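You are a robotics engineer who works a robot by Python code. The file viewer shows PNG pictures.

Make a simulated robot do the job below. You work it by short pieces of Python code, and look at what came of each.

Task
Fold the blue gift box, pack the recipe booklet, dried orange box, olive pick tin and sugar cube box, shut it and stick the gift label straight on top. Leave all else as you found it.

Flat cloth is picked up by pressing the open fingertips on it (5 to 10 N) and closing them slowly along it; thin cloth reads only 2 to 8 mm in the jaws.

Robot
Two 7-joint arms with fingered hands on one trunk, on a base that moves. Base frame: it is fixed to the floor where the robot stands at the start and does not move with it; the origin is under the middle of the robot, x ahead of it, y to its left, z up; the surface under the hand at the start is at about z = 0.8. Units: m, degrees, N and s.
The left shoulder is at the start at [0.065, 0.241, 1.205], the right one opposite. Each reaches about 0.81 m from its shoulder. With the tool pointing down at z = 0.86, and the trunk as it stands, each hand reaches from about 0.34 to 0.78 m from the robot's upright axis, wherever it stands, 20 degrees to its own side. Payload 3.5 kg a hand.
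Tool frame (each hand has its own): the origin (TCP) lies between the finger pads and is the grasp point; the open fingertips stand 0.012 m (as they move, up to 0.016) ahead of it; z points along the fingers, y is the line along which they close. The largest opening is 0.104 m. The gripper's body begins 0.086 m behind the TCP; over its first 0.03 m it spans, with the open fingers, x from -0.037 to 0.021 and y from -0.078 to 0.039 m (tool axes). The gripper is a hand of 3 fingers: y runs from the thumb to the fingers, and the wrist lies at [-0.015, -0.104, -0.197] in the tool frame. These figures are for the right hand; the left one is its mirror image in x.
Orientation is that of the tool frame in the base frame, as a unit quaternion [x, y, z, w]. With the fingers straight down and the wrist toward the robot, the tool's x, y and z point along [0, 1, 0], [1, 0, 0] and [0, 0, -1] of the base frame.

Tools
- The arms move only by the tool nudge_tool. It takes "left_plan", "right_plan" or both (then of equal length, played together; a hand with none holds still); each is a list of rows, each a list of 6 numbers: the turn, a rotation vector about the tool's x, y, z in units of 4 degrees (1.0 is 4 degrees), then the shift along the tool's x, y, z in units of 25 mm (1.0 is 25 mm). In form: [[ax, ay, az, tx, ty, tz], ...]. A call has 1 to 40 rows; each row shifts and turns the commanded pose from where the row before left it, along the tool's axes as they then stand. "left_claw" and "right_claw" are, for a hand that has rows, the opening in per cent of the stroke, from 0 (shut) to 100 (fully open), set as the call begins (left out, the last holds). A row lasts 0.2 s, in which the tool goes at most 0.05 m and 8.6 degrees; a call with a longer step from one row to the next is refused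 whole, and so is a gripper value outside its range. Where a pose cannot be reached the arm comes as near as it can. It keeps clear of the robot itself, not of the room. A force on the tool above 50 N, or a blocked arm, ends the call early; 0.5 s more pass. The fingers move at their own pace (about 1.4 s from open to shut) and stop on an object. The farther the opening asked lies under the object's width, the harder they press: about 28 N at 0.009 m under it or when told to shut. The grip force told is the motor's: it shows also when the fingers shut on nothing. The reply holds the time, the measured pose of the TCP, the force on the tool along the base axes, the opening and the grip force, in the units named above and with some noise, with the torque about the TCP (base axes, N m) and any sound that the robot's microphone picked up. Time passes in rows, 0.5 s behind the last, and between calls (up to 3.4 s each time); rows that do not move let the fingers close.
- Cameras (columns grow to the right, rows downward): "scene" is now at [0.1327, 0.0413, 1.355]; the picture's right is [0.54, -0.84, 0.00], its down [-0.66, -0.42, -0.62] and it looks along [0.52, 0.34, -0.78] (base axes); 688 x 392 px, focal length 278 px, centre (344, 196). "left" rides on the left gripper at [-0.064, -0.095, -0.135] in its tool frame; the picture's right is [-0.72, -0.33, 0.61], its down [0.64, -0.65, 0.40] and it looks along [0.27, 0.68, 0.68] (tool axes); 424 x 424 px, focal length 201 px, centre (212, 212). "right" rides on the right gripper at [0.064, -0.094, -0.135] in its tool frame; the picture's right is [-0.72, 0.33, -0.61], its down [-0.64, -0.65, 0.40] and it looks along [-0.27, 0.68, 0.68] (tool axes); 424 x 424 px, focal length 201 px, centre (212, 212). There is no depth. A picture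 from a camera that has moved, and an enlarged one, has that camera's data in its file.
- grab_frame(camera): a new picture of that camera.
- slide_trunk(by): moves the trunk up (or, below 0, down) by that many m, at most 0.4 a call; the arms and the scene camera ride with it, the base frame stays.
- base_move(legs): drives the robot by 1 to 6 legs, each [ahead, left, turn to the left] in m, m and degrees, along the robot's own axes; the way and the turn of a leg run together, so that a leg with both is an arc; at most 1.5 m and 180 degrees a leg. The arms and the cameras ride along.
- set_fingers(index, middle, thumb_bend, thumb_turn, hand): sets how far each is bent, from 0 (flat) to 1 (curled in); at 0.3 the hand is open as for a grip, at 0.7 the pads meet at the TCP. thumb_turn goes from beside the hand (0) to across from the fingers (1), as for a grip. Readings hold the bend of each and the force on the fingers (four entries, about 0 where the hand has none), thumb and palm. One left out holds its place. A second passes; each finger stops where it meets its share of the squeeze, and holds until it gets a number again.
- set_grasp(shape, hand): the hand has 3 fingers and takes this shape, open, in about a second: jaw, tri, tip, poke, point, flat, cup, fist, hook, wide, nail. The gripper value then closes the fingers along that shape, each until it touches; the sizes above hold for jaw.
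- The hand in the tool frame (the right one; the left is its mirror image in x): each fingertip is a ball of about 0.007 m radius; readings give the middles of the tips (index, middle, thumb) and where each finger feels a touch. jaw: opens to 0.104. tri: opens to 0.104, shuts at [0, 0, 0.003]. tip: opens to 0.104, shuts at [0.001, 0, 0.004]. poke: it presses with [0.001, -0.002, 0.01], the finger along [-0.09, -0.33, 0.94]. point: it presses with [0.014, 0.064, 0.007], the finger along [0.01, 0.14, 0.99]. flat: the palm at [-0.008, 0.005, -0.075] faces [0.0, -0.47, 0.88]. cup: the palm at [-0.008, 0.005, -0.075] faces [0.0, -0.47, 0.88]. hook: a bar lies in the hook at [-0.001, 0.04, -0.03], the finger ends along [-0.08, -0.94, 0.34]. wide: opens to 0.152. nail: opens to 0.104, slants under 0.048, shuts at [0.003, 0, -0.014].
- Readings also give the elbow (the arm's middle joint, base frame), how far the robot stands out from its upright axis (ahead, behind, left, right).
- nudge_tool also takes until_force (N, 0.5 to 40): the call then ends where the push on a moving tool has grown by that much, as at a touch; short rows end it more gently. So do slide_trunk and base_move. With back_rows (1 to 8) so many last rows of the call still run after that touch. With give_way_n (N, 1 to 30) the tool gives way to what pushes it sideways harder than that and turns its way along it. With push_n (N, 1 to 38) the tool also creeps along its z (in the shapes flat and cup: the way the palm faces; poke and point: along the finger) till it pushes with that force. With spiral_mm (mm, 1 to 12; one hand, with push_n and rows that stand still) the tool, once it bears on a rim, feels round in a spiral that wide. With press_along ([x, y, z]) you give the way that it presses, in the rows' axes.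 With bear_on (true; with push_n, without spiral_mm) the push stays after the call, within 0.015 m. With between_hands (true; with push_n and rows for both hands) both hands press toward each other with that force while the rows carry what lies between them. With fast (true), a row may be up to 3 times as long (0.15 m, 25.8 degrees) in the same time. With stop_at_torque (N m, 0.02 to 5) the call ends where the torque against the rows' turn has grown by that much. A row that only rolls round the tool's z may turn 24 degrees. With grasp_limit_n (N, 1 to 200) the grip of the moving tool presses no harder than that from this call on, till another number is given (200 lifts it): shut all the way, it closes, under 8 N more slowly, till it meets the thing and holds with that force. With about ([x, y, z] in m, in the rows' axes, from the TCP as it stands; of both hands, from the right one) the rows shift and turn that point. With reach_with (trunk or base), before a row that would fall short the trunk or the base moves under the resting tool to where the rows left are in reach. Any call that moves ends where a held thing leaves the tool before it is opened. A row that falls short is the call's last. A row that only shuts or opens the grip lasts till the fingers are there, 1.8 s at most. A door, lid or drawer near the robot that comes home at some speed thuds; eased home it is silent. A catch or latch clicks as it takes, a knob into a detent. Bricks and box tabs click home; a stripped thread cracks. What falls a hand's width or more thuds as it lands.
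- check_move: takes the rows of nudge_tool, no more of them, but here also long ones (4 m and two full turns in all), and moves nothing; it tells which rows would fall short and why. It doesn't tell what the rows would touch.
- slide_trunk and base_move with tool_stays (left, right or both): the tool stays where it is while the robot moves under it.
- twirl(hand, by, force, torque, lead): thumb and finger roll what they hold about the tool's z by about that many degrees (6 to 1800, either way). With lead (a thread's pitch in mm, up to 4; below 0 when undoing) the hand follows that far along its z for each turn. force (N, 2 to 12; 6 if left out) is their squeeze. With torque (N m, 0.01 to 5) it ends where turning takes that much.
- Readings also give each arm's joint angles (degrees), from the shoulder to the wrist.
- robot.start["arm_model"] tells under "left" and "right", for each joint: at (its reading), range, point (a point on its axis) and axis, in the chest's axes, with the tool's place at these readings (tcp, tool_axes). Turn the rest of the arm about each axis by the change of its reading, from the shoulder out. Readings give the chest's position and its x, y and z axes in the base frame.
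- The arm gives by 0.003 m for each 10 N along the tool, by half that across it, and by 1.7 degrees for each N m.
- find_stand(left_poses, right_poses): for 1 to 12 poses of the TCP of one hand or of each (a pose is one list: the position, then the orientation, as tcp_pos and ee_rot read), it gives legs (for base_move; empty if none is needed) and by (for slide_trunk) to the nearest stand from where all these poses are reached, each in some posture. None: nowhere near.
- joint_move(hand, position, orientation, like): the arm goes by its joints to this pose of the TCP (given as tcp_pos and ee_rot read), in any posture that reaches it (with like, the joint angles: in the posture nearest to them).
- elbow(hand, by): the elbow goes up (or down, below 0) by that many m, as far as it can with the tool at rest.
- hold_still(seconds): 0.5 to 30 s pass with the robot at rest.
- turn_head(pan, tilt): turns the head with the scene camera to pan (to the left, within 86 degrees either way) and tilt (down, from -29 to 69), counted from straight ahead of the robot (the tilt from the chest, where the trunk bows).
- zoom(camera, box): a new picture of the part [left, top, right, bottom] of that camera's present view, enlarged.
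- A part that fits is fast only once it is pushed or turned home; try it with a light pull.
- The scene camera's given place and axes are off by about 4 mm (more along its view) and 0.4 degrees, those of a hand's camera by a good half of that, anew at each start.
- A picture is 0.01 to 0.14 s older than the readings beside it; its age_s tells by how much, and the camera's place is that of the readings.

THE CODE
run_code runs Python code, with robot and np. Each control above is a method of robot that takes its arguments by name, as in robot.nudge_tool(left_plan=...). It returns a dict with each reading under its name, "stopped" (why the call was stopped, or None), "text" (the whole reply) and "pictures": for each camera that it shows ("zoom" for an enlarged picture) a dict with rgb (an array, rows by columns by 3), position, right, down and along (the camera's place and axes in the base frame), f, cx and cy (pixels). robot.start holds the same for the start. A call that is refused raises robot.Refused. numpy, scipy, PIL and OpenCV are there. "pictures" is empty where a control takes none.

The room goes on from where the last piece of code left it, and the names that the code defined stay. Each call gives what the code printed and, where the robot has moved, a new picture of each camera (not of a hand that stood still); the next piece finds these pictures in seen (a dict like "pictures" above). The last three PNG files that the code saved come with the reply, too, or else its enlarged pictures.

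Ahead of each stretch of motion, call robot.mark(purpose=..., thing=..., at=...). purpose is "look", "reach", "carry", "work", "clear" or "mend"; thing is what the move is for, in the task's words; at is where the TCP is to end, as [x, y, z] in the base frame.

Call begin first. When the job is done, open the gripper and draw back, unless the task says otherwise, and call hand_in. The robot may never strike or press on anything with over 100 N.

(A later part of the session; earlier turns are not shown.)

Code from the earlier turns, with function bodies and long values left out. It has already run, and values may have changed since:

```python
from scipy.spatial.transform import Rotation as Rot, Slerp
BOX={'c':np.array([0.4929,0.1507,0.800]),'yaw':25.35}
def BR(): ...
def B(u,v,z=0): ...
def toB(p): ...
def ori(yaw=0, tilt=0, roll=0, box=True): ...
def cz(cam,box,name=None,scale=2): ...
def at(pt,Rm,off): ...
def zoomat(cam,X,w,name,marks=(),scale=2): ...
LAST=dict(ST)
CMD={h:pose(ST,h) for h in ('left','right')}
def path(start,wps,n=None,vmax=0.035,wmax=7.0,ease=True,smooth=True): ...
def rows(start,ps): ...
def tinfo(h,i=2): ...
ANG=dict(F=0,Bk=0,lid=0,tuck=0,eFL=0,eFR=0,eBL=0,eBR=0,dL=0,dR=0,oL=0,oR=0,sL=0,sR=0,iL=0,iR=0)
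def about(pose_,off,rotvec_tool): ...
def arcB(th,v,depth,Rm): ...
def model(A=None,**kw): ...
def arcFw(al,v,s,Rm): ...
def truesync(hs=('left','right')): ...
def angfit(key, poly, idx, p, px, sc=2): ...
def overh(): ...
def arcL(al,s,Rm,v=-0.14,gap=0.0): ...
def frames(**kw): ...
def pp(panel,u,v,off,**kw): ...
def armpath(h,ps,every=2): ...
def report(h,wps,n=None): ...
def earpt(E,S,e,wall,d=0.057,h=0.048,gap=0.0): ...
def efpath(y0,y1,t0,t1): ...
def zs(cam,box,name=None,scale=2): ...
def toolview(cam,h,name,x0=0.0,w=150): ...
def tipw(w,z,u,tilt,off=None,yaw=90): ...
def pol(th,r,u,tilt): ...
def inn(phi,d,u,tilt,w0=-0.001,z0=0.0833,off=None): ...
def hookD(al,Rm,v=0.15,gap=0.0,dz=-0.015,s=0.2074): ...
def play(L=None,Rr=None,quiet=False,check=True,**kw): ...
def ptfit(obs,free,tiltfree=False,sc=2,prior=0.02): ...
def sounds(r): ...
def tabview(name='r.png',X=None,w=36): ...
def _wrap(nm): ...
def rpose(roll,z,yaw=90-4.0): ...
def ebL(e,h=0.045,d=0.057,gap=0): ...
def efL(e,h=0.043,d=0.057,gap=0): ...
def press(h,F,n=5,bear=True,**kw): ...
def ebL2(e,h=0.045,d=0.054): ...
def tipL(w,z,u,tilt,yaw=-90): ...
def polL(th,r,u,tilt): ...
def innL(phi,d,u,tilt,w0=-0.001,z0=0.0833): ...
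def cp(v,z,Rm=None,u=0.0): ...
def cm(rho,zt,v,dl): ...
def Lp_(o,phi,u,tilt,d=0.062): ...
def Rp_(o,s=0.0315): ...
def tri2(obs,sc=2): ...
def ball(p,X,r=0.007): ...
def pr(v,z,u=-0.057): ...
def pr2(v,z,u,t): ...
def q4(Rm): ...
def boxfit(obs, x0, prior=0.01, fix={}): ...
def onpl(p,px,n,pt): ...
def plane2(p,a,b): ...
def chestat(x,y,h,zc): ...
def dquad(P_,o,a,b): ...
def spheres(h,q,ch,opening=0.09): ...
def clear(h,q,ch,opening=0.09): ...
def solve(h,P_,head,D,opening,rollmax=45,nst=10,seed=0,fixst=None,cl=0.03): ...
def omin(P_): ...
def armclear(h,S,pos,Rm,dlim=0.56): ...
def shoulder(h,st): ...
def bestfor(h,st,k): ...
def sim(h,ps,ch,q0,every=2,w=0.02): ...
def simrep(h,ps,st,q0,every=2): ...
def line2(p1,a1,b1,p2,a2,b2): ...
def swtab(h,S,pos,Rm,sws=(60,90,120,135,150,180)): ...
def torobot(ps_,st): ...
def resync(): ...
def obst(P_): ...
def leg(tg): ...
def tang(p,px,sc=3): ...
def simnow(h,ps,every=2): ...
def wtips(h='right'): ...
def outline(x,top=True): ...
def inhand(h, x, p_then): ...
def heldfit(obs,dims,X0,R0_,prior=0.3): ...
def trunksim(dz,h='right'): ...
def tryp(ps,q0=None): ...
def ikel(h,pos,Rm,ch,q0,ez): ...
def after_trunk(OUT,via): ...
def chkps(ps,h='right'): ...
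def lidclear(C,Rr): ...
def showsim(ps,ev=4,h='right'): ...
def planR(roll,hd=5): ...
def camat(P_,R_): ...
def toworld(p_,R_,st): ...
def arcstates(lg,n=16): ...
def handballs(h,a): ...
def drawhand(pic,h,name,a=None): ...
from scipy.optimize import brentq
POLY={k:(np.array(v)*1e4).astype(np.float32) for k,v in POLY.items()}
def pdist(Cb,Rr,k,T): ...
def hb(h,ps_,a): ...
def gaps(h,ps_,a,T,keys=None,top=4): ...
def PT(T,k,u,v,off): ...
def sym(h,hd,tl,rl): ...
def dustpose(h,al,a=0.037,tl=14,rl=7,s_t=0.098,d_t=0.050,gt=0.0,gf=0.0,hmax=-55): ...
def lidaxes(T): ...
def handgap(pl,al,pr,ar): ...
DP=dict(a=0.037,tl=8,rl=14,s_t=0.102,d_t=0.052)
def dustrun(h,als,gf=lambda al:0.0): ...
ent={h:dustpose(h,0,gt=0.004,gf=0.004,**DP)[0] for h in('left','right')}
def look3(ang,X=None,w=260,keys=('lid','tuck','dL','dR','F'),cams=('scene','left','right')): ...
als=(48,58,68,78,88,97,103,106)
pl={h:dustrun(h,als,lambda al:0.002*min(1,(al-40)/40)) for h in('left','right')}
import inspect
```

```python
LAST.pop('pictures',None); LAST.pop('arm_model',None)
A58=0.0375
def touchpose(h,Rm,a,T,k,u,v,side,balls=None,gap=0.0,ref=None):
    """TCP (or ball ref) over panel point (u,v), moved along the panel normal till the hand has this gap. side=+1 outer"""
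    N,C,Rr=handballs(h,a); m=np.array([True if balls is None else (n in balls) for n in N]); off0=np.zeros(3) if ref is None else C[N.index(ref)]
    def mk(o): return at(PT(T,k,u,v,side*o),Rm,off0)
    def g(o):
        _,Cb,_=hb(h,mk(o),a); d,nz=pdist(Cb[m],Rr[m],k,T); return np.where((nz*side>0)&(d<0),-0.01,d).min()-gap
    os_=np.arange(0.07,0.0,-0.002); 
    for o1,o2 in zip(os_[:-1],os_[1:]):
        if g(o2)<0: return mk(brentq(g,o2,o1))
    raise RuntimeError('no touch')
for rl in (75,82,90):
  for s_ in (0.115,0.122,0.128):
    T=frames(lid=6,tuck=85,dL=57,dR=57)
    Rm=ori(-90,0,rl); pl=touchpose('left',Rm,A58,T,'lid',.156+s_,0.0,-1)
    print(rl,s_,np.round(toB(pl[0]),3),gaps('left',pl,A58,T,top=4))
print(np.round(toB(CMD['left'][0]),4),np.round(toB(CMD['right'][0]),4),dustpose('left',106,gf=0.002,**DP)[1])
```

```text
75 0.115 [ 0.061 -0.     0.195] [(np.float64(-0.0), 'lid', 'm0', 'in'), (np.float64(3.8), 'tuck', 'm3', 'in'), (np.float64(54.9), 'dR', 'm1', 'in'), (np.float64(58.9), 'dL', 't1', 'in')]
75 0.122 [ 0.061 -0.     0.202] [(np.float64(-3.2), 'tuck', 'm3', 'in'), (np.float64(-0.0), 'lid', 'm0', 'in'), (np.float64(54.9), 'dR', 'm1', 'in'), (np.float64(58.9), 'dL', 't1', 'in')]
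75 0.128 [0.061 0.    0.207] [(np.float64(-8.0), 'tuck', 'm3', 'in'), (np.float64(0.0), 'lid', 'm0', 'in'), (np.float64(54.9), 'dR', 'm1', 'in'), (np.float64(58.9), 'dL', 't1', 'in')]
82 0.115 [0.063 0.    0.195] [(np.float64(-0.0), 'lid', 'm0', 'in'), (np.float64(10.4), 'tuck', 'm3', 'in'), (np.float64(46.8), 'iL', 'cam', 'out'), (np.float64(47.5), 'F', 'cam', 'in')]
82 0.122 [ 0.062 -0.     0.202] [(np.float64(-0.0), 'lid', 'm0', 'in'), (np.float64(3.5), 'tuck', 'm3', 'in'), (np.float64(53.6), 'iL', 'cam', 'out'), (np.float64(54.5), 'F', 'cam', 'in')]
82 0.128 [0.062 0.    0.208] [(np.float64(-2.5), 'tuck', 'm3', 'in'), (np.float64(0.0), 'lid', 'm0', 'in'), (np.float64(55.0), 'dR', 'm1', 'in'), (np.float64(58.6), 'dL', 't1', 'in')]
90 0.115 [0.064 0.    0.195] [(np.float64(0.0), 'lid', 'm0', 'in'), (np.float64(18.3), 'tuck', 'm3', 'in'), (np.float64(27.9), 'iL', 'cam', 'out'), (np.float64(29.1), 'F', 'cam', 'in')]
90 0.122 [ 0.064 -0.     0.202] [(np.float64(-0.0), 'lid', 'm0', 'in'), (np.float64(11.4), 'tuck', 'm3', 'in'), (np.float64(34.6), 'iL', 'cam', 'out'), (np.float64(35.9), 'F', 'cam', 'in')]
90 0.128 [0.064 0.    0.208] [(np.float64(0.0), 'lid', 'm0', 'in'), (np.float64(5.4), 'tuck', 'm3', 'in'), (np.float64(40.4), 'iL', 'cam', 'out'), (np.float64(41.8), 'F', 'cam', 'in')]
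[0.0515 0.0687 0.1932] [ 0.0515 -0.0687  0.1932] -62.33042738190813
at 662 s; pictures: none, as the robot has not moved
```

```python
LAM=6
RL1=ori(-90,2.3,82)
def Lsup(s_,lam=LAM,gap=0.0): return touchpose('left',RL1,A58,frames(lid=lam,tuck=0,dL=57,dR=57),'lid',.156+s_,0.0,-1,gap=gap)
RR1=ori(86.5,2,-4)
def Rtuck(th,d,lam=LAM,gap=0.0,Rm=None): return touchpose('right',RR1 if Rm is None else Rm,A58,frames(lid=lam,tuck=th,dL=57,dR=57),'tuck',.3085+d,0.0,1,gap=gap)
pL,RL0=CMD['left']; pR,RR0=CMD['right']
sl=lambda A_,B_,t: Slerp([0,1],Rot.from_matrix([A_,B_]))(t).as_matrix()
Lw=[(pL+BR()@np.array([-0.002,0.012,0.042]),RL0),(B(0.040,0.055,0.245),sl(RL0,RL1,0.25)),(B(0.045,0.015,0.228),sl(RL0,RL1,0.7)),Lsup(0.136)]
r0=Rtuck(0,0.060,lam=0,gap=0.008)
Rw=[(pR+BR()@np.array([-0.002,-0.012,0.042]),RR0),(B(0.058,-0.05,0.31),sl(RR0,RR1,0.6)),(B(0.085,-0.018,0.335),RR1),(r0[0]+[0.003,0,0.026],RR1),r0]
n1=5; n2=15
PL=path(CMD['left'],Lw[:1],n1,ease=False)
PR=path(CMD['right'],Rw[:1],n1,ease=False)
PL=PL+path(PL[-1],Lw[1:],n2); PR=PR+path(PR[-1],Rw[1:],n2)
T0=frames(lid=0,tuck=0,dL=57,dR=57)
for i,(a_,b_) in enumerate(zip(PL,PR)):
    print(i,np.round(toB(a_[0]),3),gaps('left',a_,A58,T0,top=1),np.round(toB(b_[0]),3),gaps('right',b_,A58,T0,top=1),round(handgap(a_,A58,b_,A58)*1000))
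print(chkps(PL,'left')); print(chkps(PR,'right'))
ANG['dL']=57;ANG['dR']=57
showsim(PL,4,'left'); showsim(PR,4,'right')
print(np.abs(np.array(rows(CMD['left'],PL)))[:,:3].max(), np.linalg.norm(np.array(rows(CMD['left'],PL))[:,:3],axis=1).max()*4)
```

```text
0 [0.051 0.071 0.202] [(np.float64(2.7), 'lid', 'm1', 'in')] [ 0.051 -0.071  0.202] [(np.float64(2.7), 'lid', 'm1', 'in')] 37
1 [0.051 0.074 0.21 ] [(np.float64(3.6), 'lid', 'm1', 'in')] [ 0.051 -0.074  0.21 ] [(np.float64(3.6), 'lid', 'm1', 'in')] 41
2 [0.05  0.076 0.218] [(np.float64(4.5), 'tuck', 'm1', 'in')] [ 0.05  -0.076  0.218] [(np.float64(4.5), 'tuck', 'm1', 'in')] 46
3 [0.05  0.078 0.227] [(np.float64(5.4), 'tuck', 'm1', 'in')] [ 0.05  -0.078  0.227] [(np.float64(5.4), 'tuck', 'm1', 'in')] 51
4 [0.05  0.081 0.235] [(np.float64(6.3), 'tuck', 'm1', 'in')] [ 0.05  -0.081  0.235] [(np.float64(6.3), 'tuck', 'm1', 'in')] 56
5 [0.048 0.077 0.237] [(np.float64(9.4), 'tuck', 'm1', 'in')] [ 0.05  -0.079  0.243] [(np.float64(7.2), 'tuck', 'm1', 'in')] 49
6 [0.044 0.071 0.241] [(np.float64(14.0), 'tuck', 'm0', 'in')] [ 0.05  -0.075  0.257] [(np.float64(8.6), 'tuck', 'm1', 'in')] 39
7 [0.041 0.063 0.244] [(np.float64(18.6), 'tuck', 'm0', 'in')] [ 0.051 -0.07   0.272] [(np.float64(9.7), 'tuck', 'm1', 'in')] 27
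8 [0.04  0.056 0.245] [(np.float64(21.5), 'tuck', 'm0', 'in')] [ 0.053 -0.064  0.286] [(np.float64(10.2), 'tuck', 'm1', 'in')] 15
9 [0.04  0.049 0.244] [(np.float64(22.8), 'tuck', 'm0', 'in')] [ 0.055 -0.058  0.298] [(np.float64(10.6), 'tuck', 'm0', 'in')] 10
10 [0.041 0.041 0.242] [(np.float64(23.9), 'tuck', 'm0', 'in')] [ 0.058 -0.051  0.309] [(np.float64(10.8), 'tuck', 'm0', 'in')] 15
11 [0.041 0.034 0.239] [(np.float64(24.8), 'tuck', 'm0', 'in')] [ 0.062 -0.043  0.318] [(np.float64(13.4), 'tuck', 'm0', 'in')] 32
12 [0.042 0.028 0.236] [(np.float64(25.4), 'tuck', 'm0', 'in')] [ 0.069 -0.033  0.327] [(np.float64(17.7), 'tuck', 'm0', 'in')] 55
13 [0.043 0.021 0.232] [(np.float64(26.0), 'tuck', 'm0', 'in')] [ 0.079 -0.023  0.334] [(np.float64(22.0), 'tuck', 'm0', 'in')] 67
14 [0.045 0.016 0.229] [(np.float64(26.4), 'tuck', 'm0', 'in')] [ 0.089 -0.015  0.335] [(np.float64(20.5), 'tuck', 't0', 'in')] 78
15 [0.047 0.011 0.226] [(np.float64(26.1), 'tuck', 'm0', 'in')] [ 0.105 -0.007  0.33 ] [(np.float64(15.9), 'tuck', 't0', 'out')] 85
16 [0.05  0.007 0.223] [(np.float64(24.1), 'lid', 'm0', 'in')] [ 0.118 -0.001  0.322] [(np.float64(16.5), 'tuck', 't0', 'out')] 87
17 [0.055 0.004 0.22 ] [(np.float64(20.9), 'lid', 'm0', 'in')] [0.12  0.    0.312] [(np.float64(13.8), 'tuck', 'i0', 'out')] 81
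18 [0.06  0.001 0.217] [(np.float64(17.2), 'lid', 't0', 'in')] [0.119 0.    0.299] [(np.float64(10.9), 'tuck', 't1', 'out')] 70
19 [0.063 0.    0.216] [(np.float64(14.1), 'lid', 't0', 'in')] [0.117 0.    0.291] [(np.float64(8.0), 'tuck', 't1', 'out')] 63
every row is in reach
every row is in reach
    [ 0.53 -0.04  1.  ] [ 43  24 -37 101  48 -70 -25] [0.24 0.23 1.08] [0.44 0.06 1.18] 0 20 fing
    [ 0.53 -0.03  1.04] [ 47  27 -38 104  52 -72 -21] [0.26 0.24 1.1 ] [0.44 0.07 1.21] 0 23 fing
    [ 0.52 -0.06  1.04] [ 45  29 -45 114  38 -65 -21] [0.25 0.25 1.09] [0.39 0.04 1.2 ] 0 47 fing
    [ 0.52 -0.09  1.04] [ 39  28 -52 117  18 -53 -27] [0.23 0.24 1.07] [0.36 0.01 1.16] 0 55 fing
    [ 0.53 -0.11  1.02] [ 33  27 -56 112  -2 -36 -33] [0.2  0.24 1.05] [0.35 0.   1.09] 0 57 fing
    [ 0.54 -0.11  1.02] [ 30  25 -55 105 -13 -23 -37] [0.19 0.23 1.04] [0.35 0.   1.06] 0 46 thumb
worst (np.float64(0.02), 'fing', 0)
    [ 0.53 -0.18  1.  ] [ 80  37 -90 101  59 -39   5] [ 0.29 -0.52  1.22] [ 0.44 -0.29  1.18] 0 20 fing
    [ 0.53 -0.19  1.04] [ 81  40 -86 103  63 -44   3] [ 0.29 -0.53  1.23] [ 0.44 -0.3   1.21] 0 23 fing
    [ 0.53 -0.18  1.09] [ 85  35 -80  96  83 -52 -16] [ 0.3  -0.51  1.25] [ 0.47 -0.29  1.27] 0 28 fing
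    [ 0.55 -0.15  1.13] [ 89  23 -74  77  98 -65 -34] [ 0.33 -0.45  1.27] [ 0.52 -0.26  1.32] 0 49 fing
    [ 0.6  -0.12  1.12] [ 91   5 -71  43 102 -73 -54] [ 0.35 -0.36  1.28] [ 0.59 -0.23  1.32] 0 38 thumb
    [ 0.59 -0.11  1.09] [ 87   6 -71  44 101 -70 -55] [ 0.35 -0.36  1.26] [ 0.59 -0.23  1.29] 0 11 thumb
worst (np.float64(0.011), 'thumb', 19)
1.1836922642079923 5.239261577003571
at 662 s; pictures: scene
```

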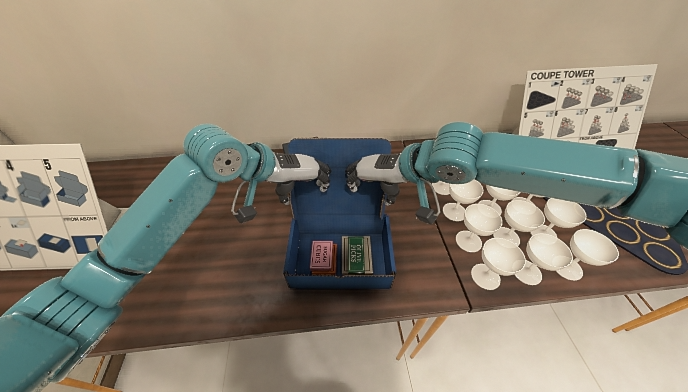

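```python
Lw=[Lw[0],(B(0.036,0.068,0.243),sl(RL0,RL1,0.25)),(B(0.042,0.025,0.230),sl(RL0,RL1,0.7)),Lsup(0.136)]
Rw=[Rw[0],(B(0.056,-0.062,0.31),sl(RR0,RR1,0.6)),(B(0.085,-0.025,0.335),RR1),(r0[0]+[0.002,0,0.026],RR1),r0]
n1=4;n2=14
PL=path(CMD['left'],Lw[:1],n1,ease=False); PR=path(CMD['right'],Rw[:1],n1,ease=False)
PL=PL+path(PL[-1],Lw[1:],n2); PR=PR+path(PR[-1],Rw[1:],n2)
print(min(handgap(a_,A58,b_,A58) for a_,b_ in zip(PL,PR)), min(gaps('left',a_,A58,T0,top=1)[0][0] for a_ in PL[2:]), min(gaps('right',a_,A58,T0,top=1)[0][0] for a_ in PR[2:]))
robot.mark(purpose='reach',thing='tuck flap of the blue gift box',at=[float(x) for x in r0[0]])
r=play(PL,PR); tinfo('left'); tinfo('right')
zz=look3(dict(dL=57,dR=57),X=B(0.03,0,0.19),w=300)
```

```text
0.0298743546822993 5.1 5.1
t 666.7 stopped: 
  left B [ 61.7   0.6 214.6] err [-1.   0.6 -1. ] 0.4deg F(B) [-0.11  0.4  -0.1 ] w 0.0604 g 0.1 ff [0.0, 0.0, 0.1, 0.0, 0.1, 0.1] q [27, 23, -50, 105, -8, -22, -46]
  right B [117.8   1.5 291.8] err [0.5 1.5 0.6] 0.3deg F(B) [ 0.39  0.71 -0.1 ] w 0.0605 g 0.1 ff [0.0, 0.1, 0.0, 0.1, 0.0, 0.0] q [91, 6, -81, 43, 110, -67, -56]
left tips [[63.5, -37.1, 207.9], [65.8, -36.6, 225.8], [66.1, 37.9, 214.6]] touch None
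right tips [[114.5, 38.4, 287.9], [131.0, 37.7, 289.3], [116.7, -36.7, 287.2]] touch None
at 667 s; pictures: scene, right, left, a.png, b.png, c.png
```

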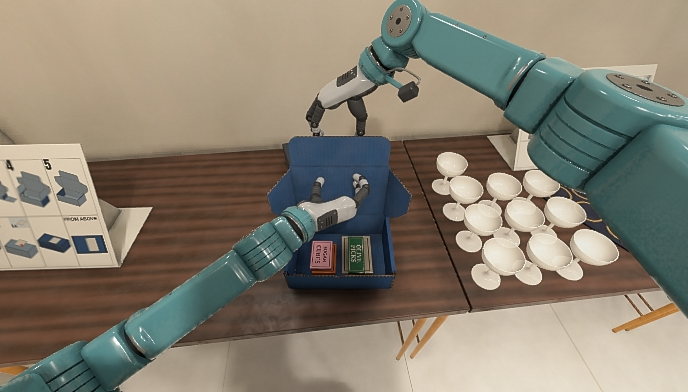

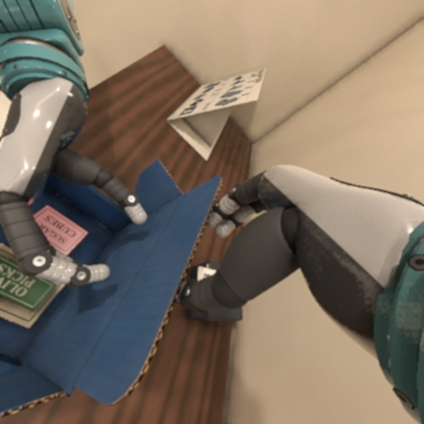

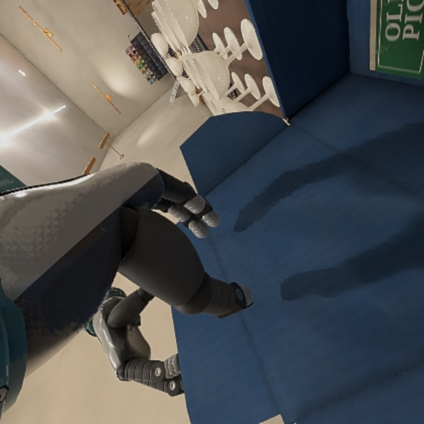

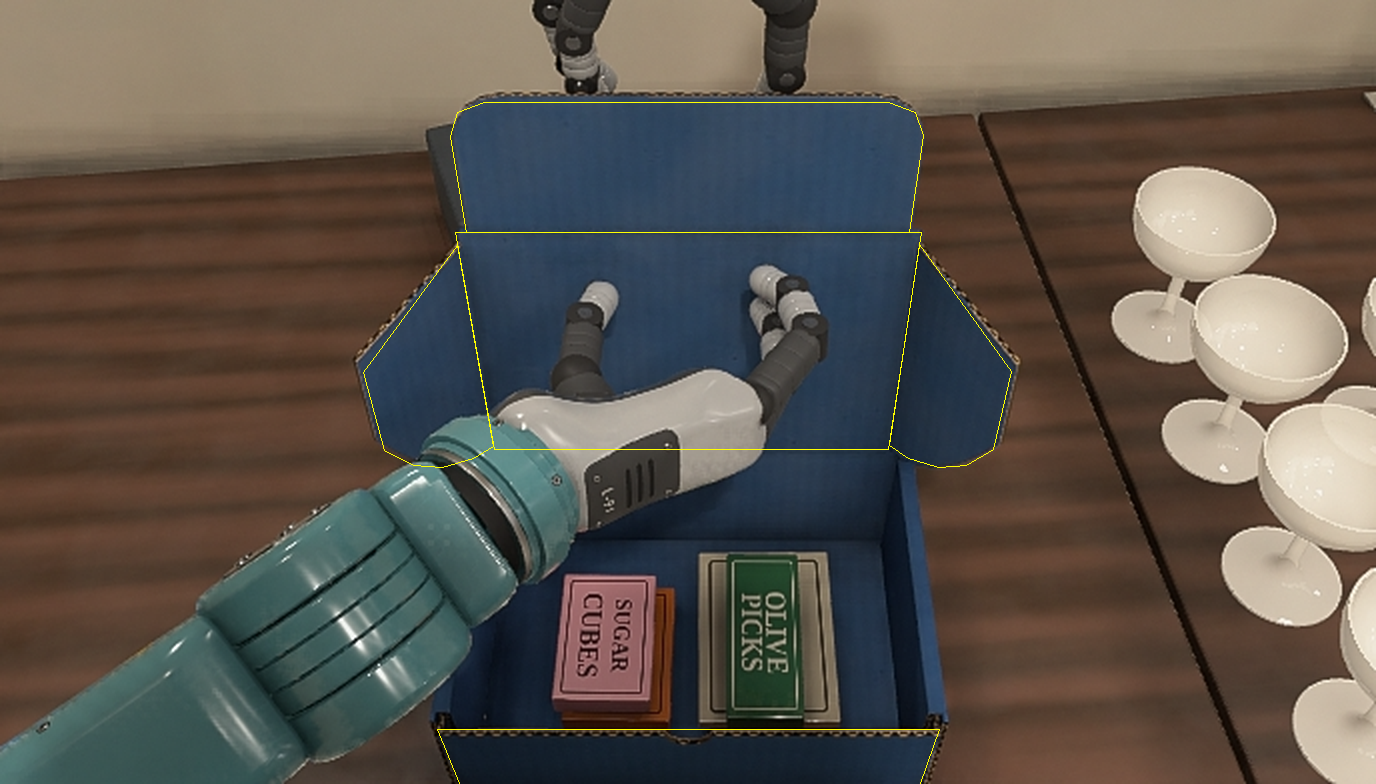

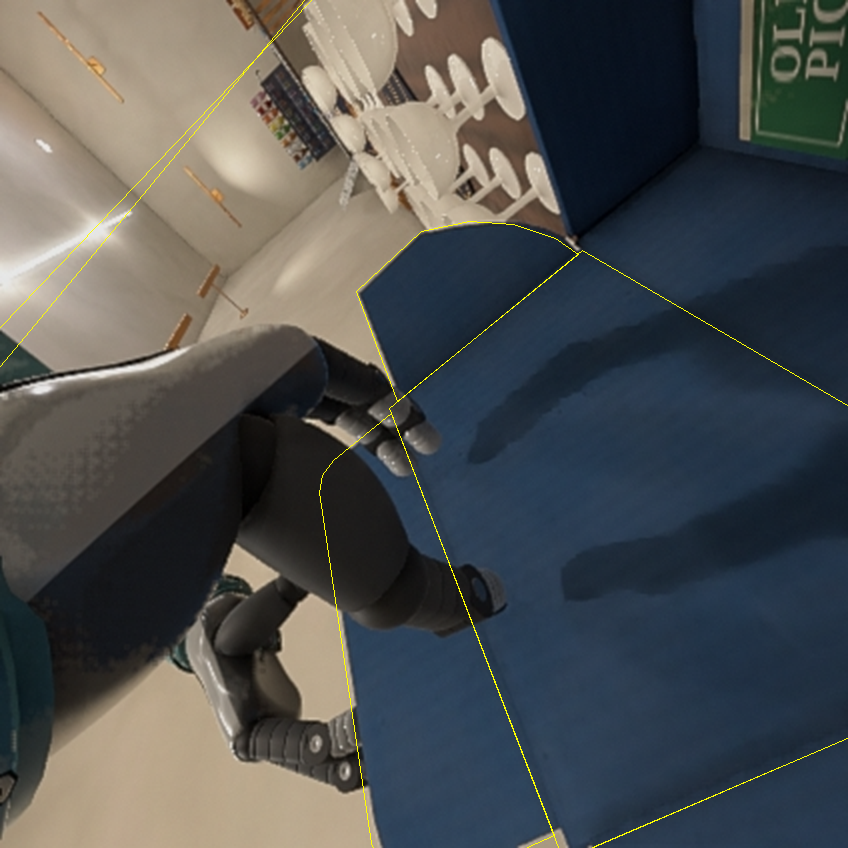

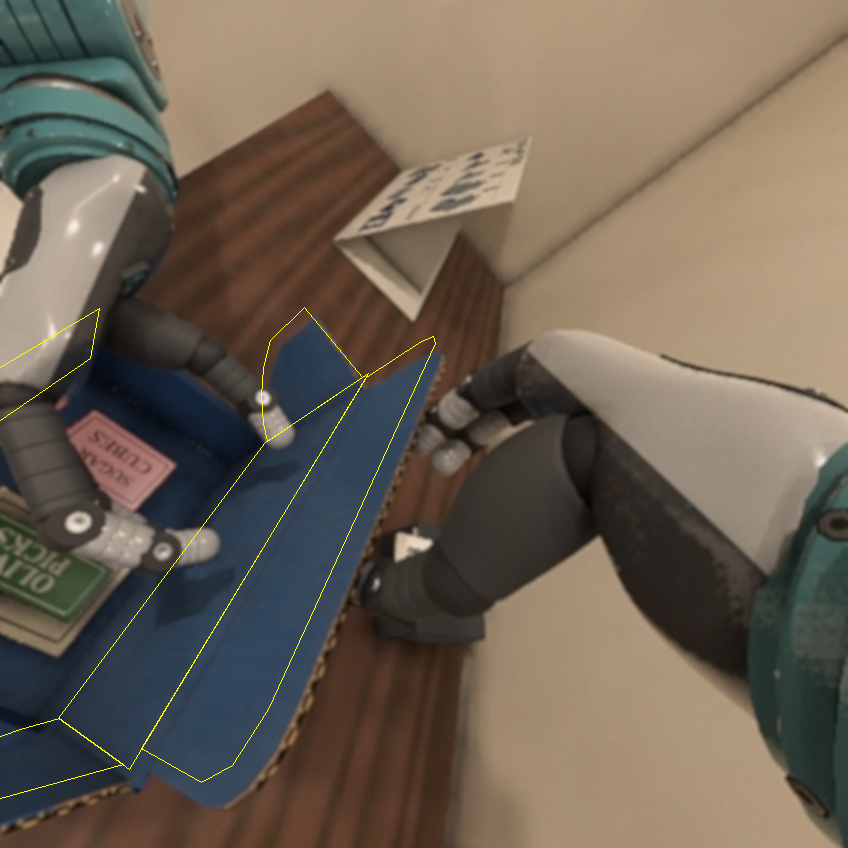

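```python
ANG['dL']=53;ANG['dR']=53
seq=[(0,0,0.060,0.136),(3,0,0.059,0.136),(6,2,0.058,0.136),(6,9,0.057,0.134),(6,17,0.056,0.132),(6,25,0.055,0.130),(6,33,0.054,0.128),(6,40,0.053,0.126)]
PR=[Rtuck(th,d,lam) for lam,th,d,s_ in seq]; PL=[Lsup(s_) for lam,th,d,s_ in seq]
for (lam,th,d,s_),a_,b_ in zip(seq,PL,PR):
    T=frames(lid=lam,tuck=th); print(th,gaps('left',a_,A58,T,keys=['tuck']),np.round(toB(b_[0]),3),gaps('right',b_,A58,T,top=1))
PR=[(CMD['right'][0]*0.5+PR[0][0]*0.5,RR1)]+PR; PL=[PL[0]]+PL
robot.mark(purpose='work',thing='tuck flap of the blue gift box (crease it)',at=[float(x) for x in Rtuck(85,0.052)[0]])
r=play(PL,PR); tinfo('left'); tinfo('right')
zz=look3(dict(lid=6,tuck=40),X=B(0.03,0,0.17),w=300)
```

```text
0 [(np.float64(17.1), 'tuck', 'm0', 'in')] [0.109 0.    0.292] [(np.float64(0.0), 'tuck', 't1', 'out')]
0 [(np.float64(9.6), 'tuck', 'm0', 'in')] [0.098 0.    0.292] [(np.float64(-0.0), 'tuck', 't1', 'out')]
2 [(np.float64(2.6), 'tuck', 'm0', 'in')] [0.084 0.    0.292] [(np.float64(0.0), 'tuck', 't1', 'out')]
9 [(np.float64(3.9), 'tuck', 'm0', 'in')] [0.076 0.    0.291] [(np.float64(0.0), 'tuck', 'i0', 'out')]
17 [(np.float64(5.3), 'tuck', 'm0', 'in')] [ 0.069 -0.     0.29 ] [(np.float64(0.0), 'tuck', 'i0', 'out')]
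25 [(np.float64(6.8), 'tuck', 'm0', 'in')] [ 0.061 -0.     0.287] [(np.float64(-0.0), 'tuck', 'i0', 'out')]
33 [(np.float64(8.4), 'tuck', 'm0', 'in')] [0.055 0.    0.284] [(np.float64(0.0), 'tuck', 't0', 'out')]
40 [(np.float64(10.1), 'tuck', 'm0', 'in')] [ 0.049 -0.     0.281] [(np.float64(0.0), 'tuck', 't0', 'out')]
t 669.0 stopped: 
  left B [ 60.1   1.1 208.2] err [-3.1  1.1  2.6] 0.4deg F(B) [-7.31  0.4   2.1 ] w 0.0603 g 0.1 ff [0.0, 3.5, 0.0, 0.0, 3.9, 0.0] q [26, 22, -50, 105, -9, -21, -46]
  right B [ 49.5  -0.3 282.5] err [ 0.2 -0.3  1.7] 0.5deg F(B) [6.79 0.79 1.6 ] w 0.0602 g 0.2 ff [3.4, 0.0, 0.0, 0.0, 2.1, 0.0] q [91, 20, -86, 76, 105, -57, -37]
left tips [[61.9, -36.6, 201.5], [64.1, -36.1, 219.4], [64.5, 38.3, 208.3]] touch [None, [72.5, -36.3, 222.6], [74.2, 42.5, 212.5]]
right tips [[46.4, 36.7, 278.7], [62.9, 35.9, 280.2], [48.3, -39.1, 278.0]] touch [[44.9, 40.8, 271.1], None, [46.0, -42.0, 268.8]]
at 669 s; pictures: scene, right, left, a.png, b.png, c.png
```

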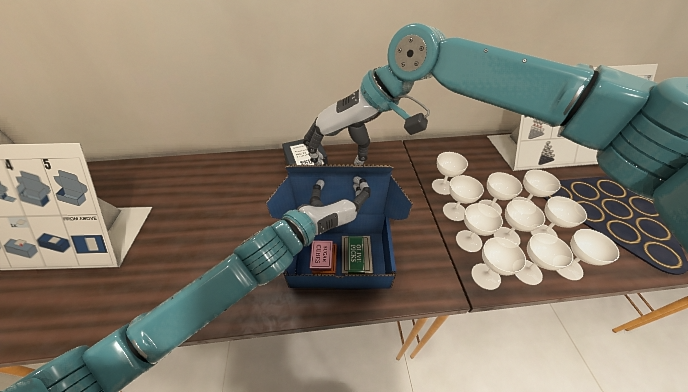

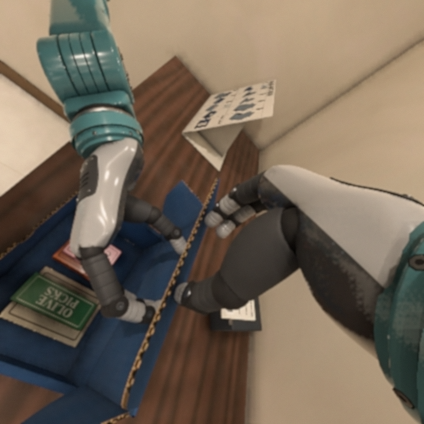

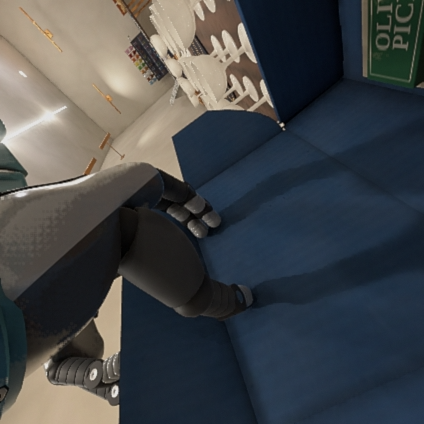

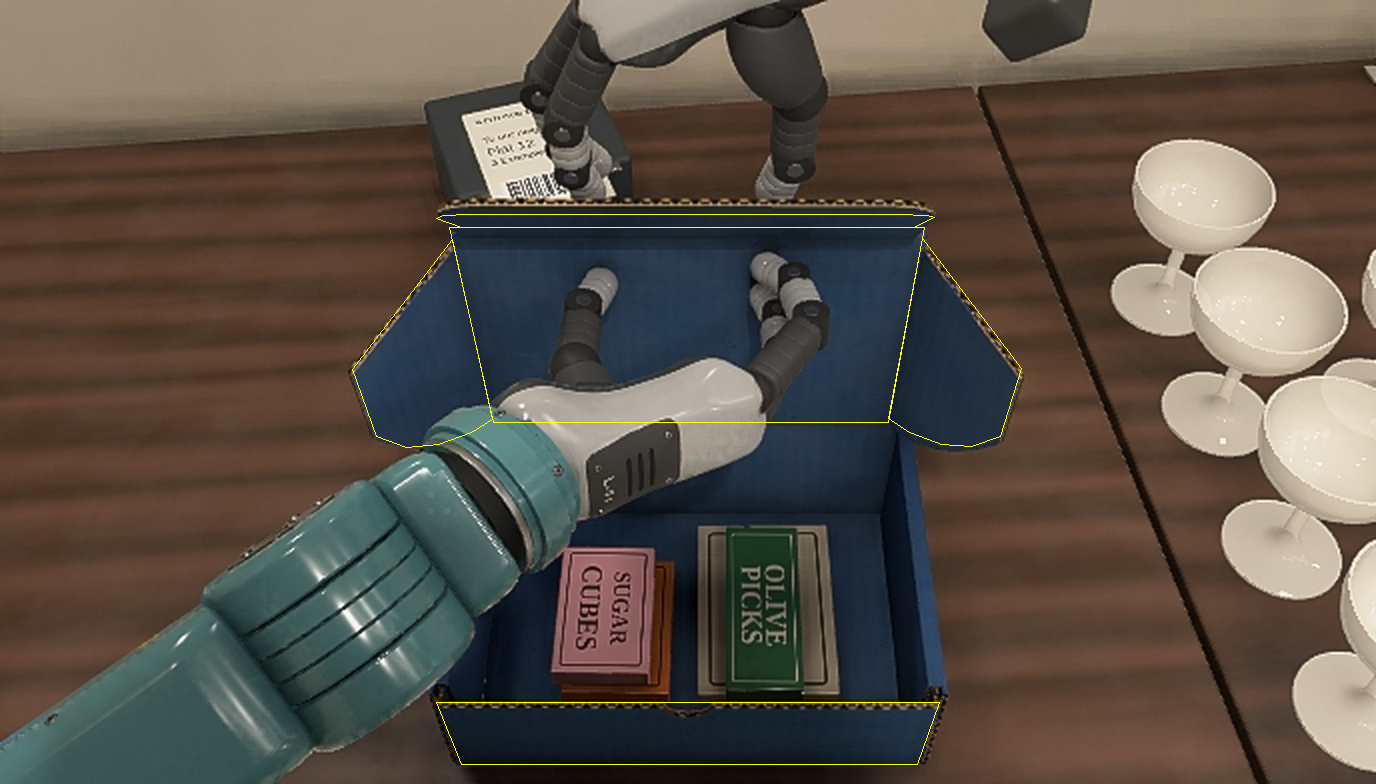

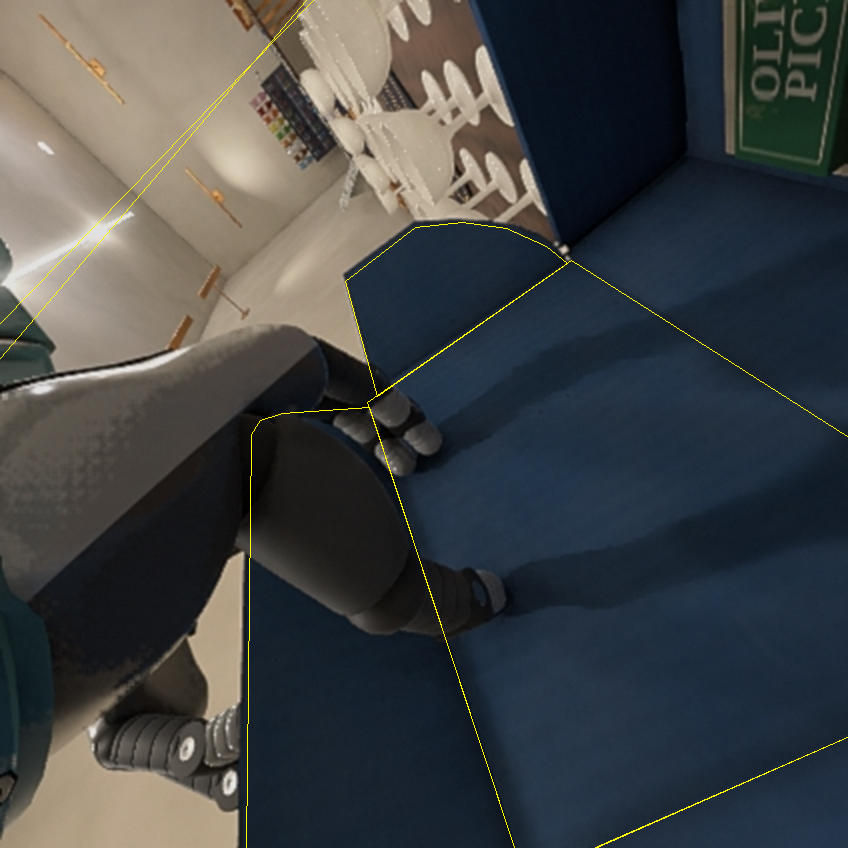

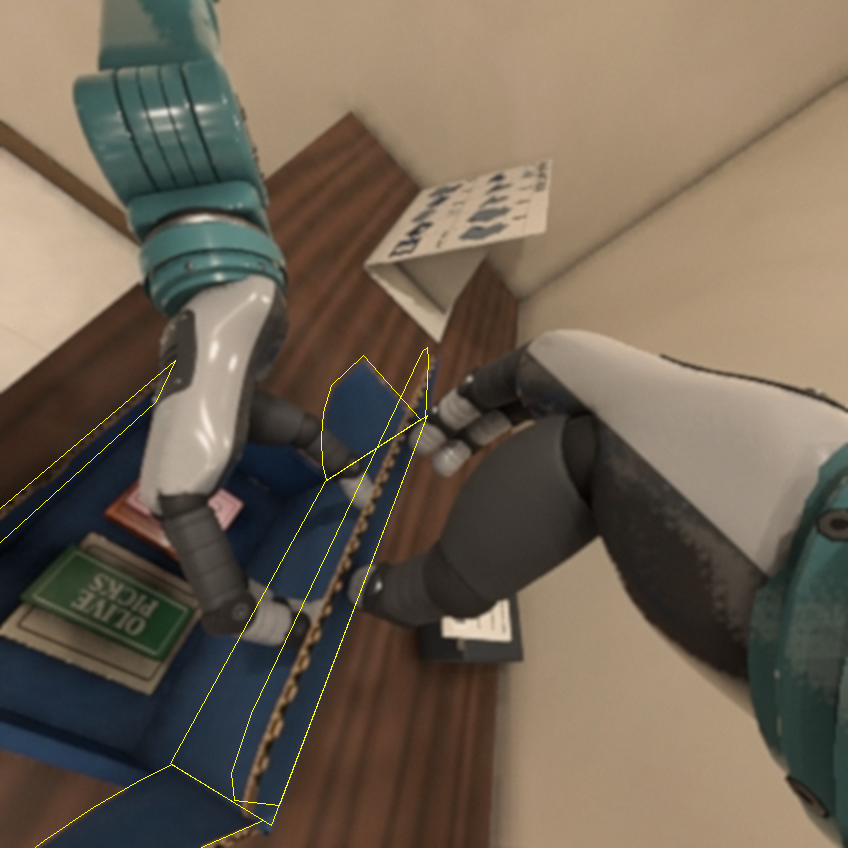

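```python
seq=[(6,47,0.053,0.124),(6,55,0.053,0.122),(6,63,0.053,0.120),(6,71,0.053,0.119),(6,78,0.053,0.118),(6,84,0.053,0.118),(6,87,0.053,0.118)]
PR=[Rtuck(th,d,lam) for lam,th,d,s_ in seq]; PL=[Lsup(s_) for lam,th,d,s_ in seq]
for (lam,th,d,s_),a_,b_ in zip(seq,PL,PR):
    T=frames(lid=lam,tuck=th); print(th,gaps('left',a_,A58,T,keys=['tuck']),np.round(toB(b_[0]),3),gaps('right',b_,A58,T,top=1),round(handgap(a_,A58,b_,A58)*1000))
r=play(PL,PR); tinfo('left'); tinfo('right')
zz=look3(dict(lid=6,tuck=85),X=B(0.03,0,0.17),w=300)
```

```text
47 [(np.float64(11.8), 'tuck', 'm0', 'in')] [0.044 0.    0.277] [(np.float64(0.0), 'tuck', 't0', 'out')] 41
55 [(np.float64(13.6), 'tuck', 'm0', 'in')] [0.038 0.    0.273] [(np.float64(0.0), 'tuck', 't0', 'out')] 38
63 [(np.float64(15.4), 'tuck', 'm0', 'in')] [ 0.033 -0.     0.267] [(np.float64(-0.0), 'tuck', 't0', 'out')] 33
71 [(np.float64(16.3), 'tuck', 'm0', 'in')] [ 0.028 -0.     0.261] [(np.float64(-0.0), 'tuck', 't0', 'out')] 26
78 [(np.float64(15.4), 'tuck', 'm3', 'in')] [0.025 0.    0.255] [(np.float64(-0.0), 'tuck', 't0', 'out')] 20
84 [(np.float64(8.4), 'tuck', 'm3', 'in')] [ 0.023 -0.     0.249] [(np.float64(-0.0), 'tuck', 't0', 'out')] 15
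87 [(np.float64(4.8), 'tuck', 'm3', 'in')] [0.022 0.    0.246] [(np.float64(-0.0), 'tuck', 't0', 'out')] 12
t 670.9 stopped: 
  left B [ 63.5   0.3 199. ] err [-0.   0.3  1.4] 0.3deg F(B) [-2.71  0.56  1.  ] w 0.0594 g 0.1 ff [0.1, 2.1, 0.0, 0.0, 0.8, 0.0] q [25, 22, -50, 103, -9, -19, -46]
  right B [ 21.8  -0.3 248.7] err [-0.6 -0.3  2.4] 0.4deg F(B) [ 2.01 -0.67  3.8 ] w 0.0607 g 0.0 ff [0.0, 0.0, 0.0, 0.0, 3.3, 0.1] q [88, 23, -88, 84, 100, -53, -32]
left tips [[65.2, -37.4, 192.3], [67.5, -36.9, 210.2], [68.1, 37.6, 199.0]] touch [None, [76.3, -37.5, 213.2], [75.6, 41.1, 202.3]]
right tips [[18.4, 36.6, 244.7], [35.0, 36.0, 246.1], [18.2, -39.7, 244.7]] touch [None, None, [13.4, -42.2, 235.0]]
at 671 s; pictures: scene, right, left, a.png, b.png, c.png
```

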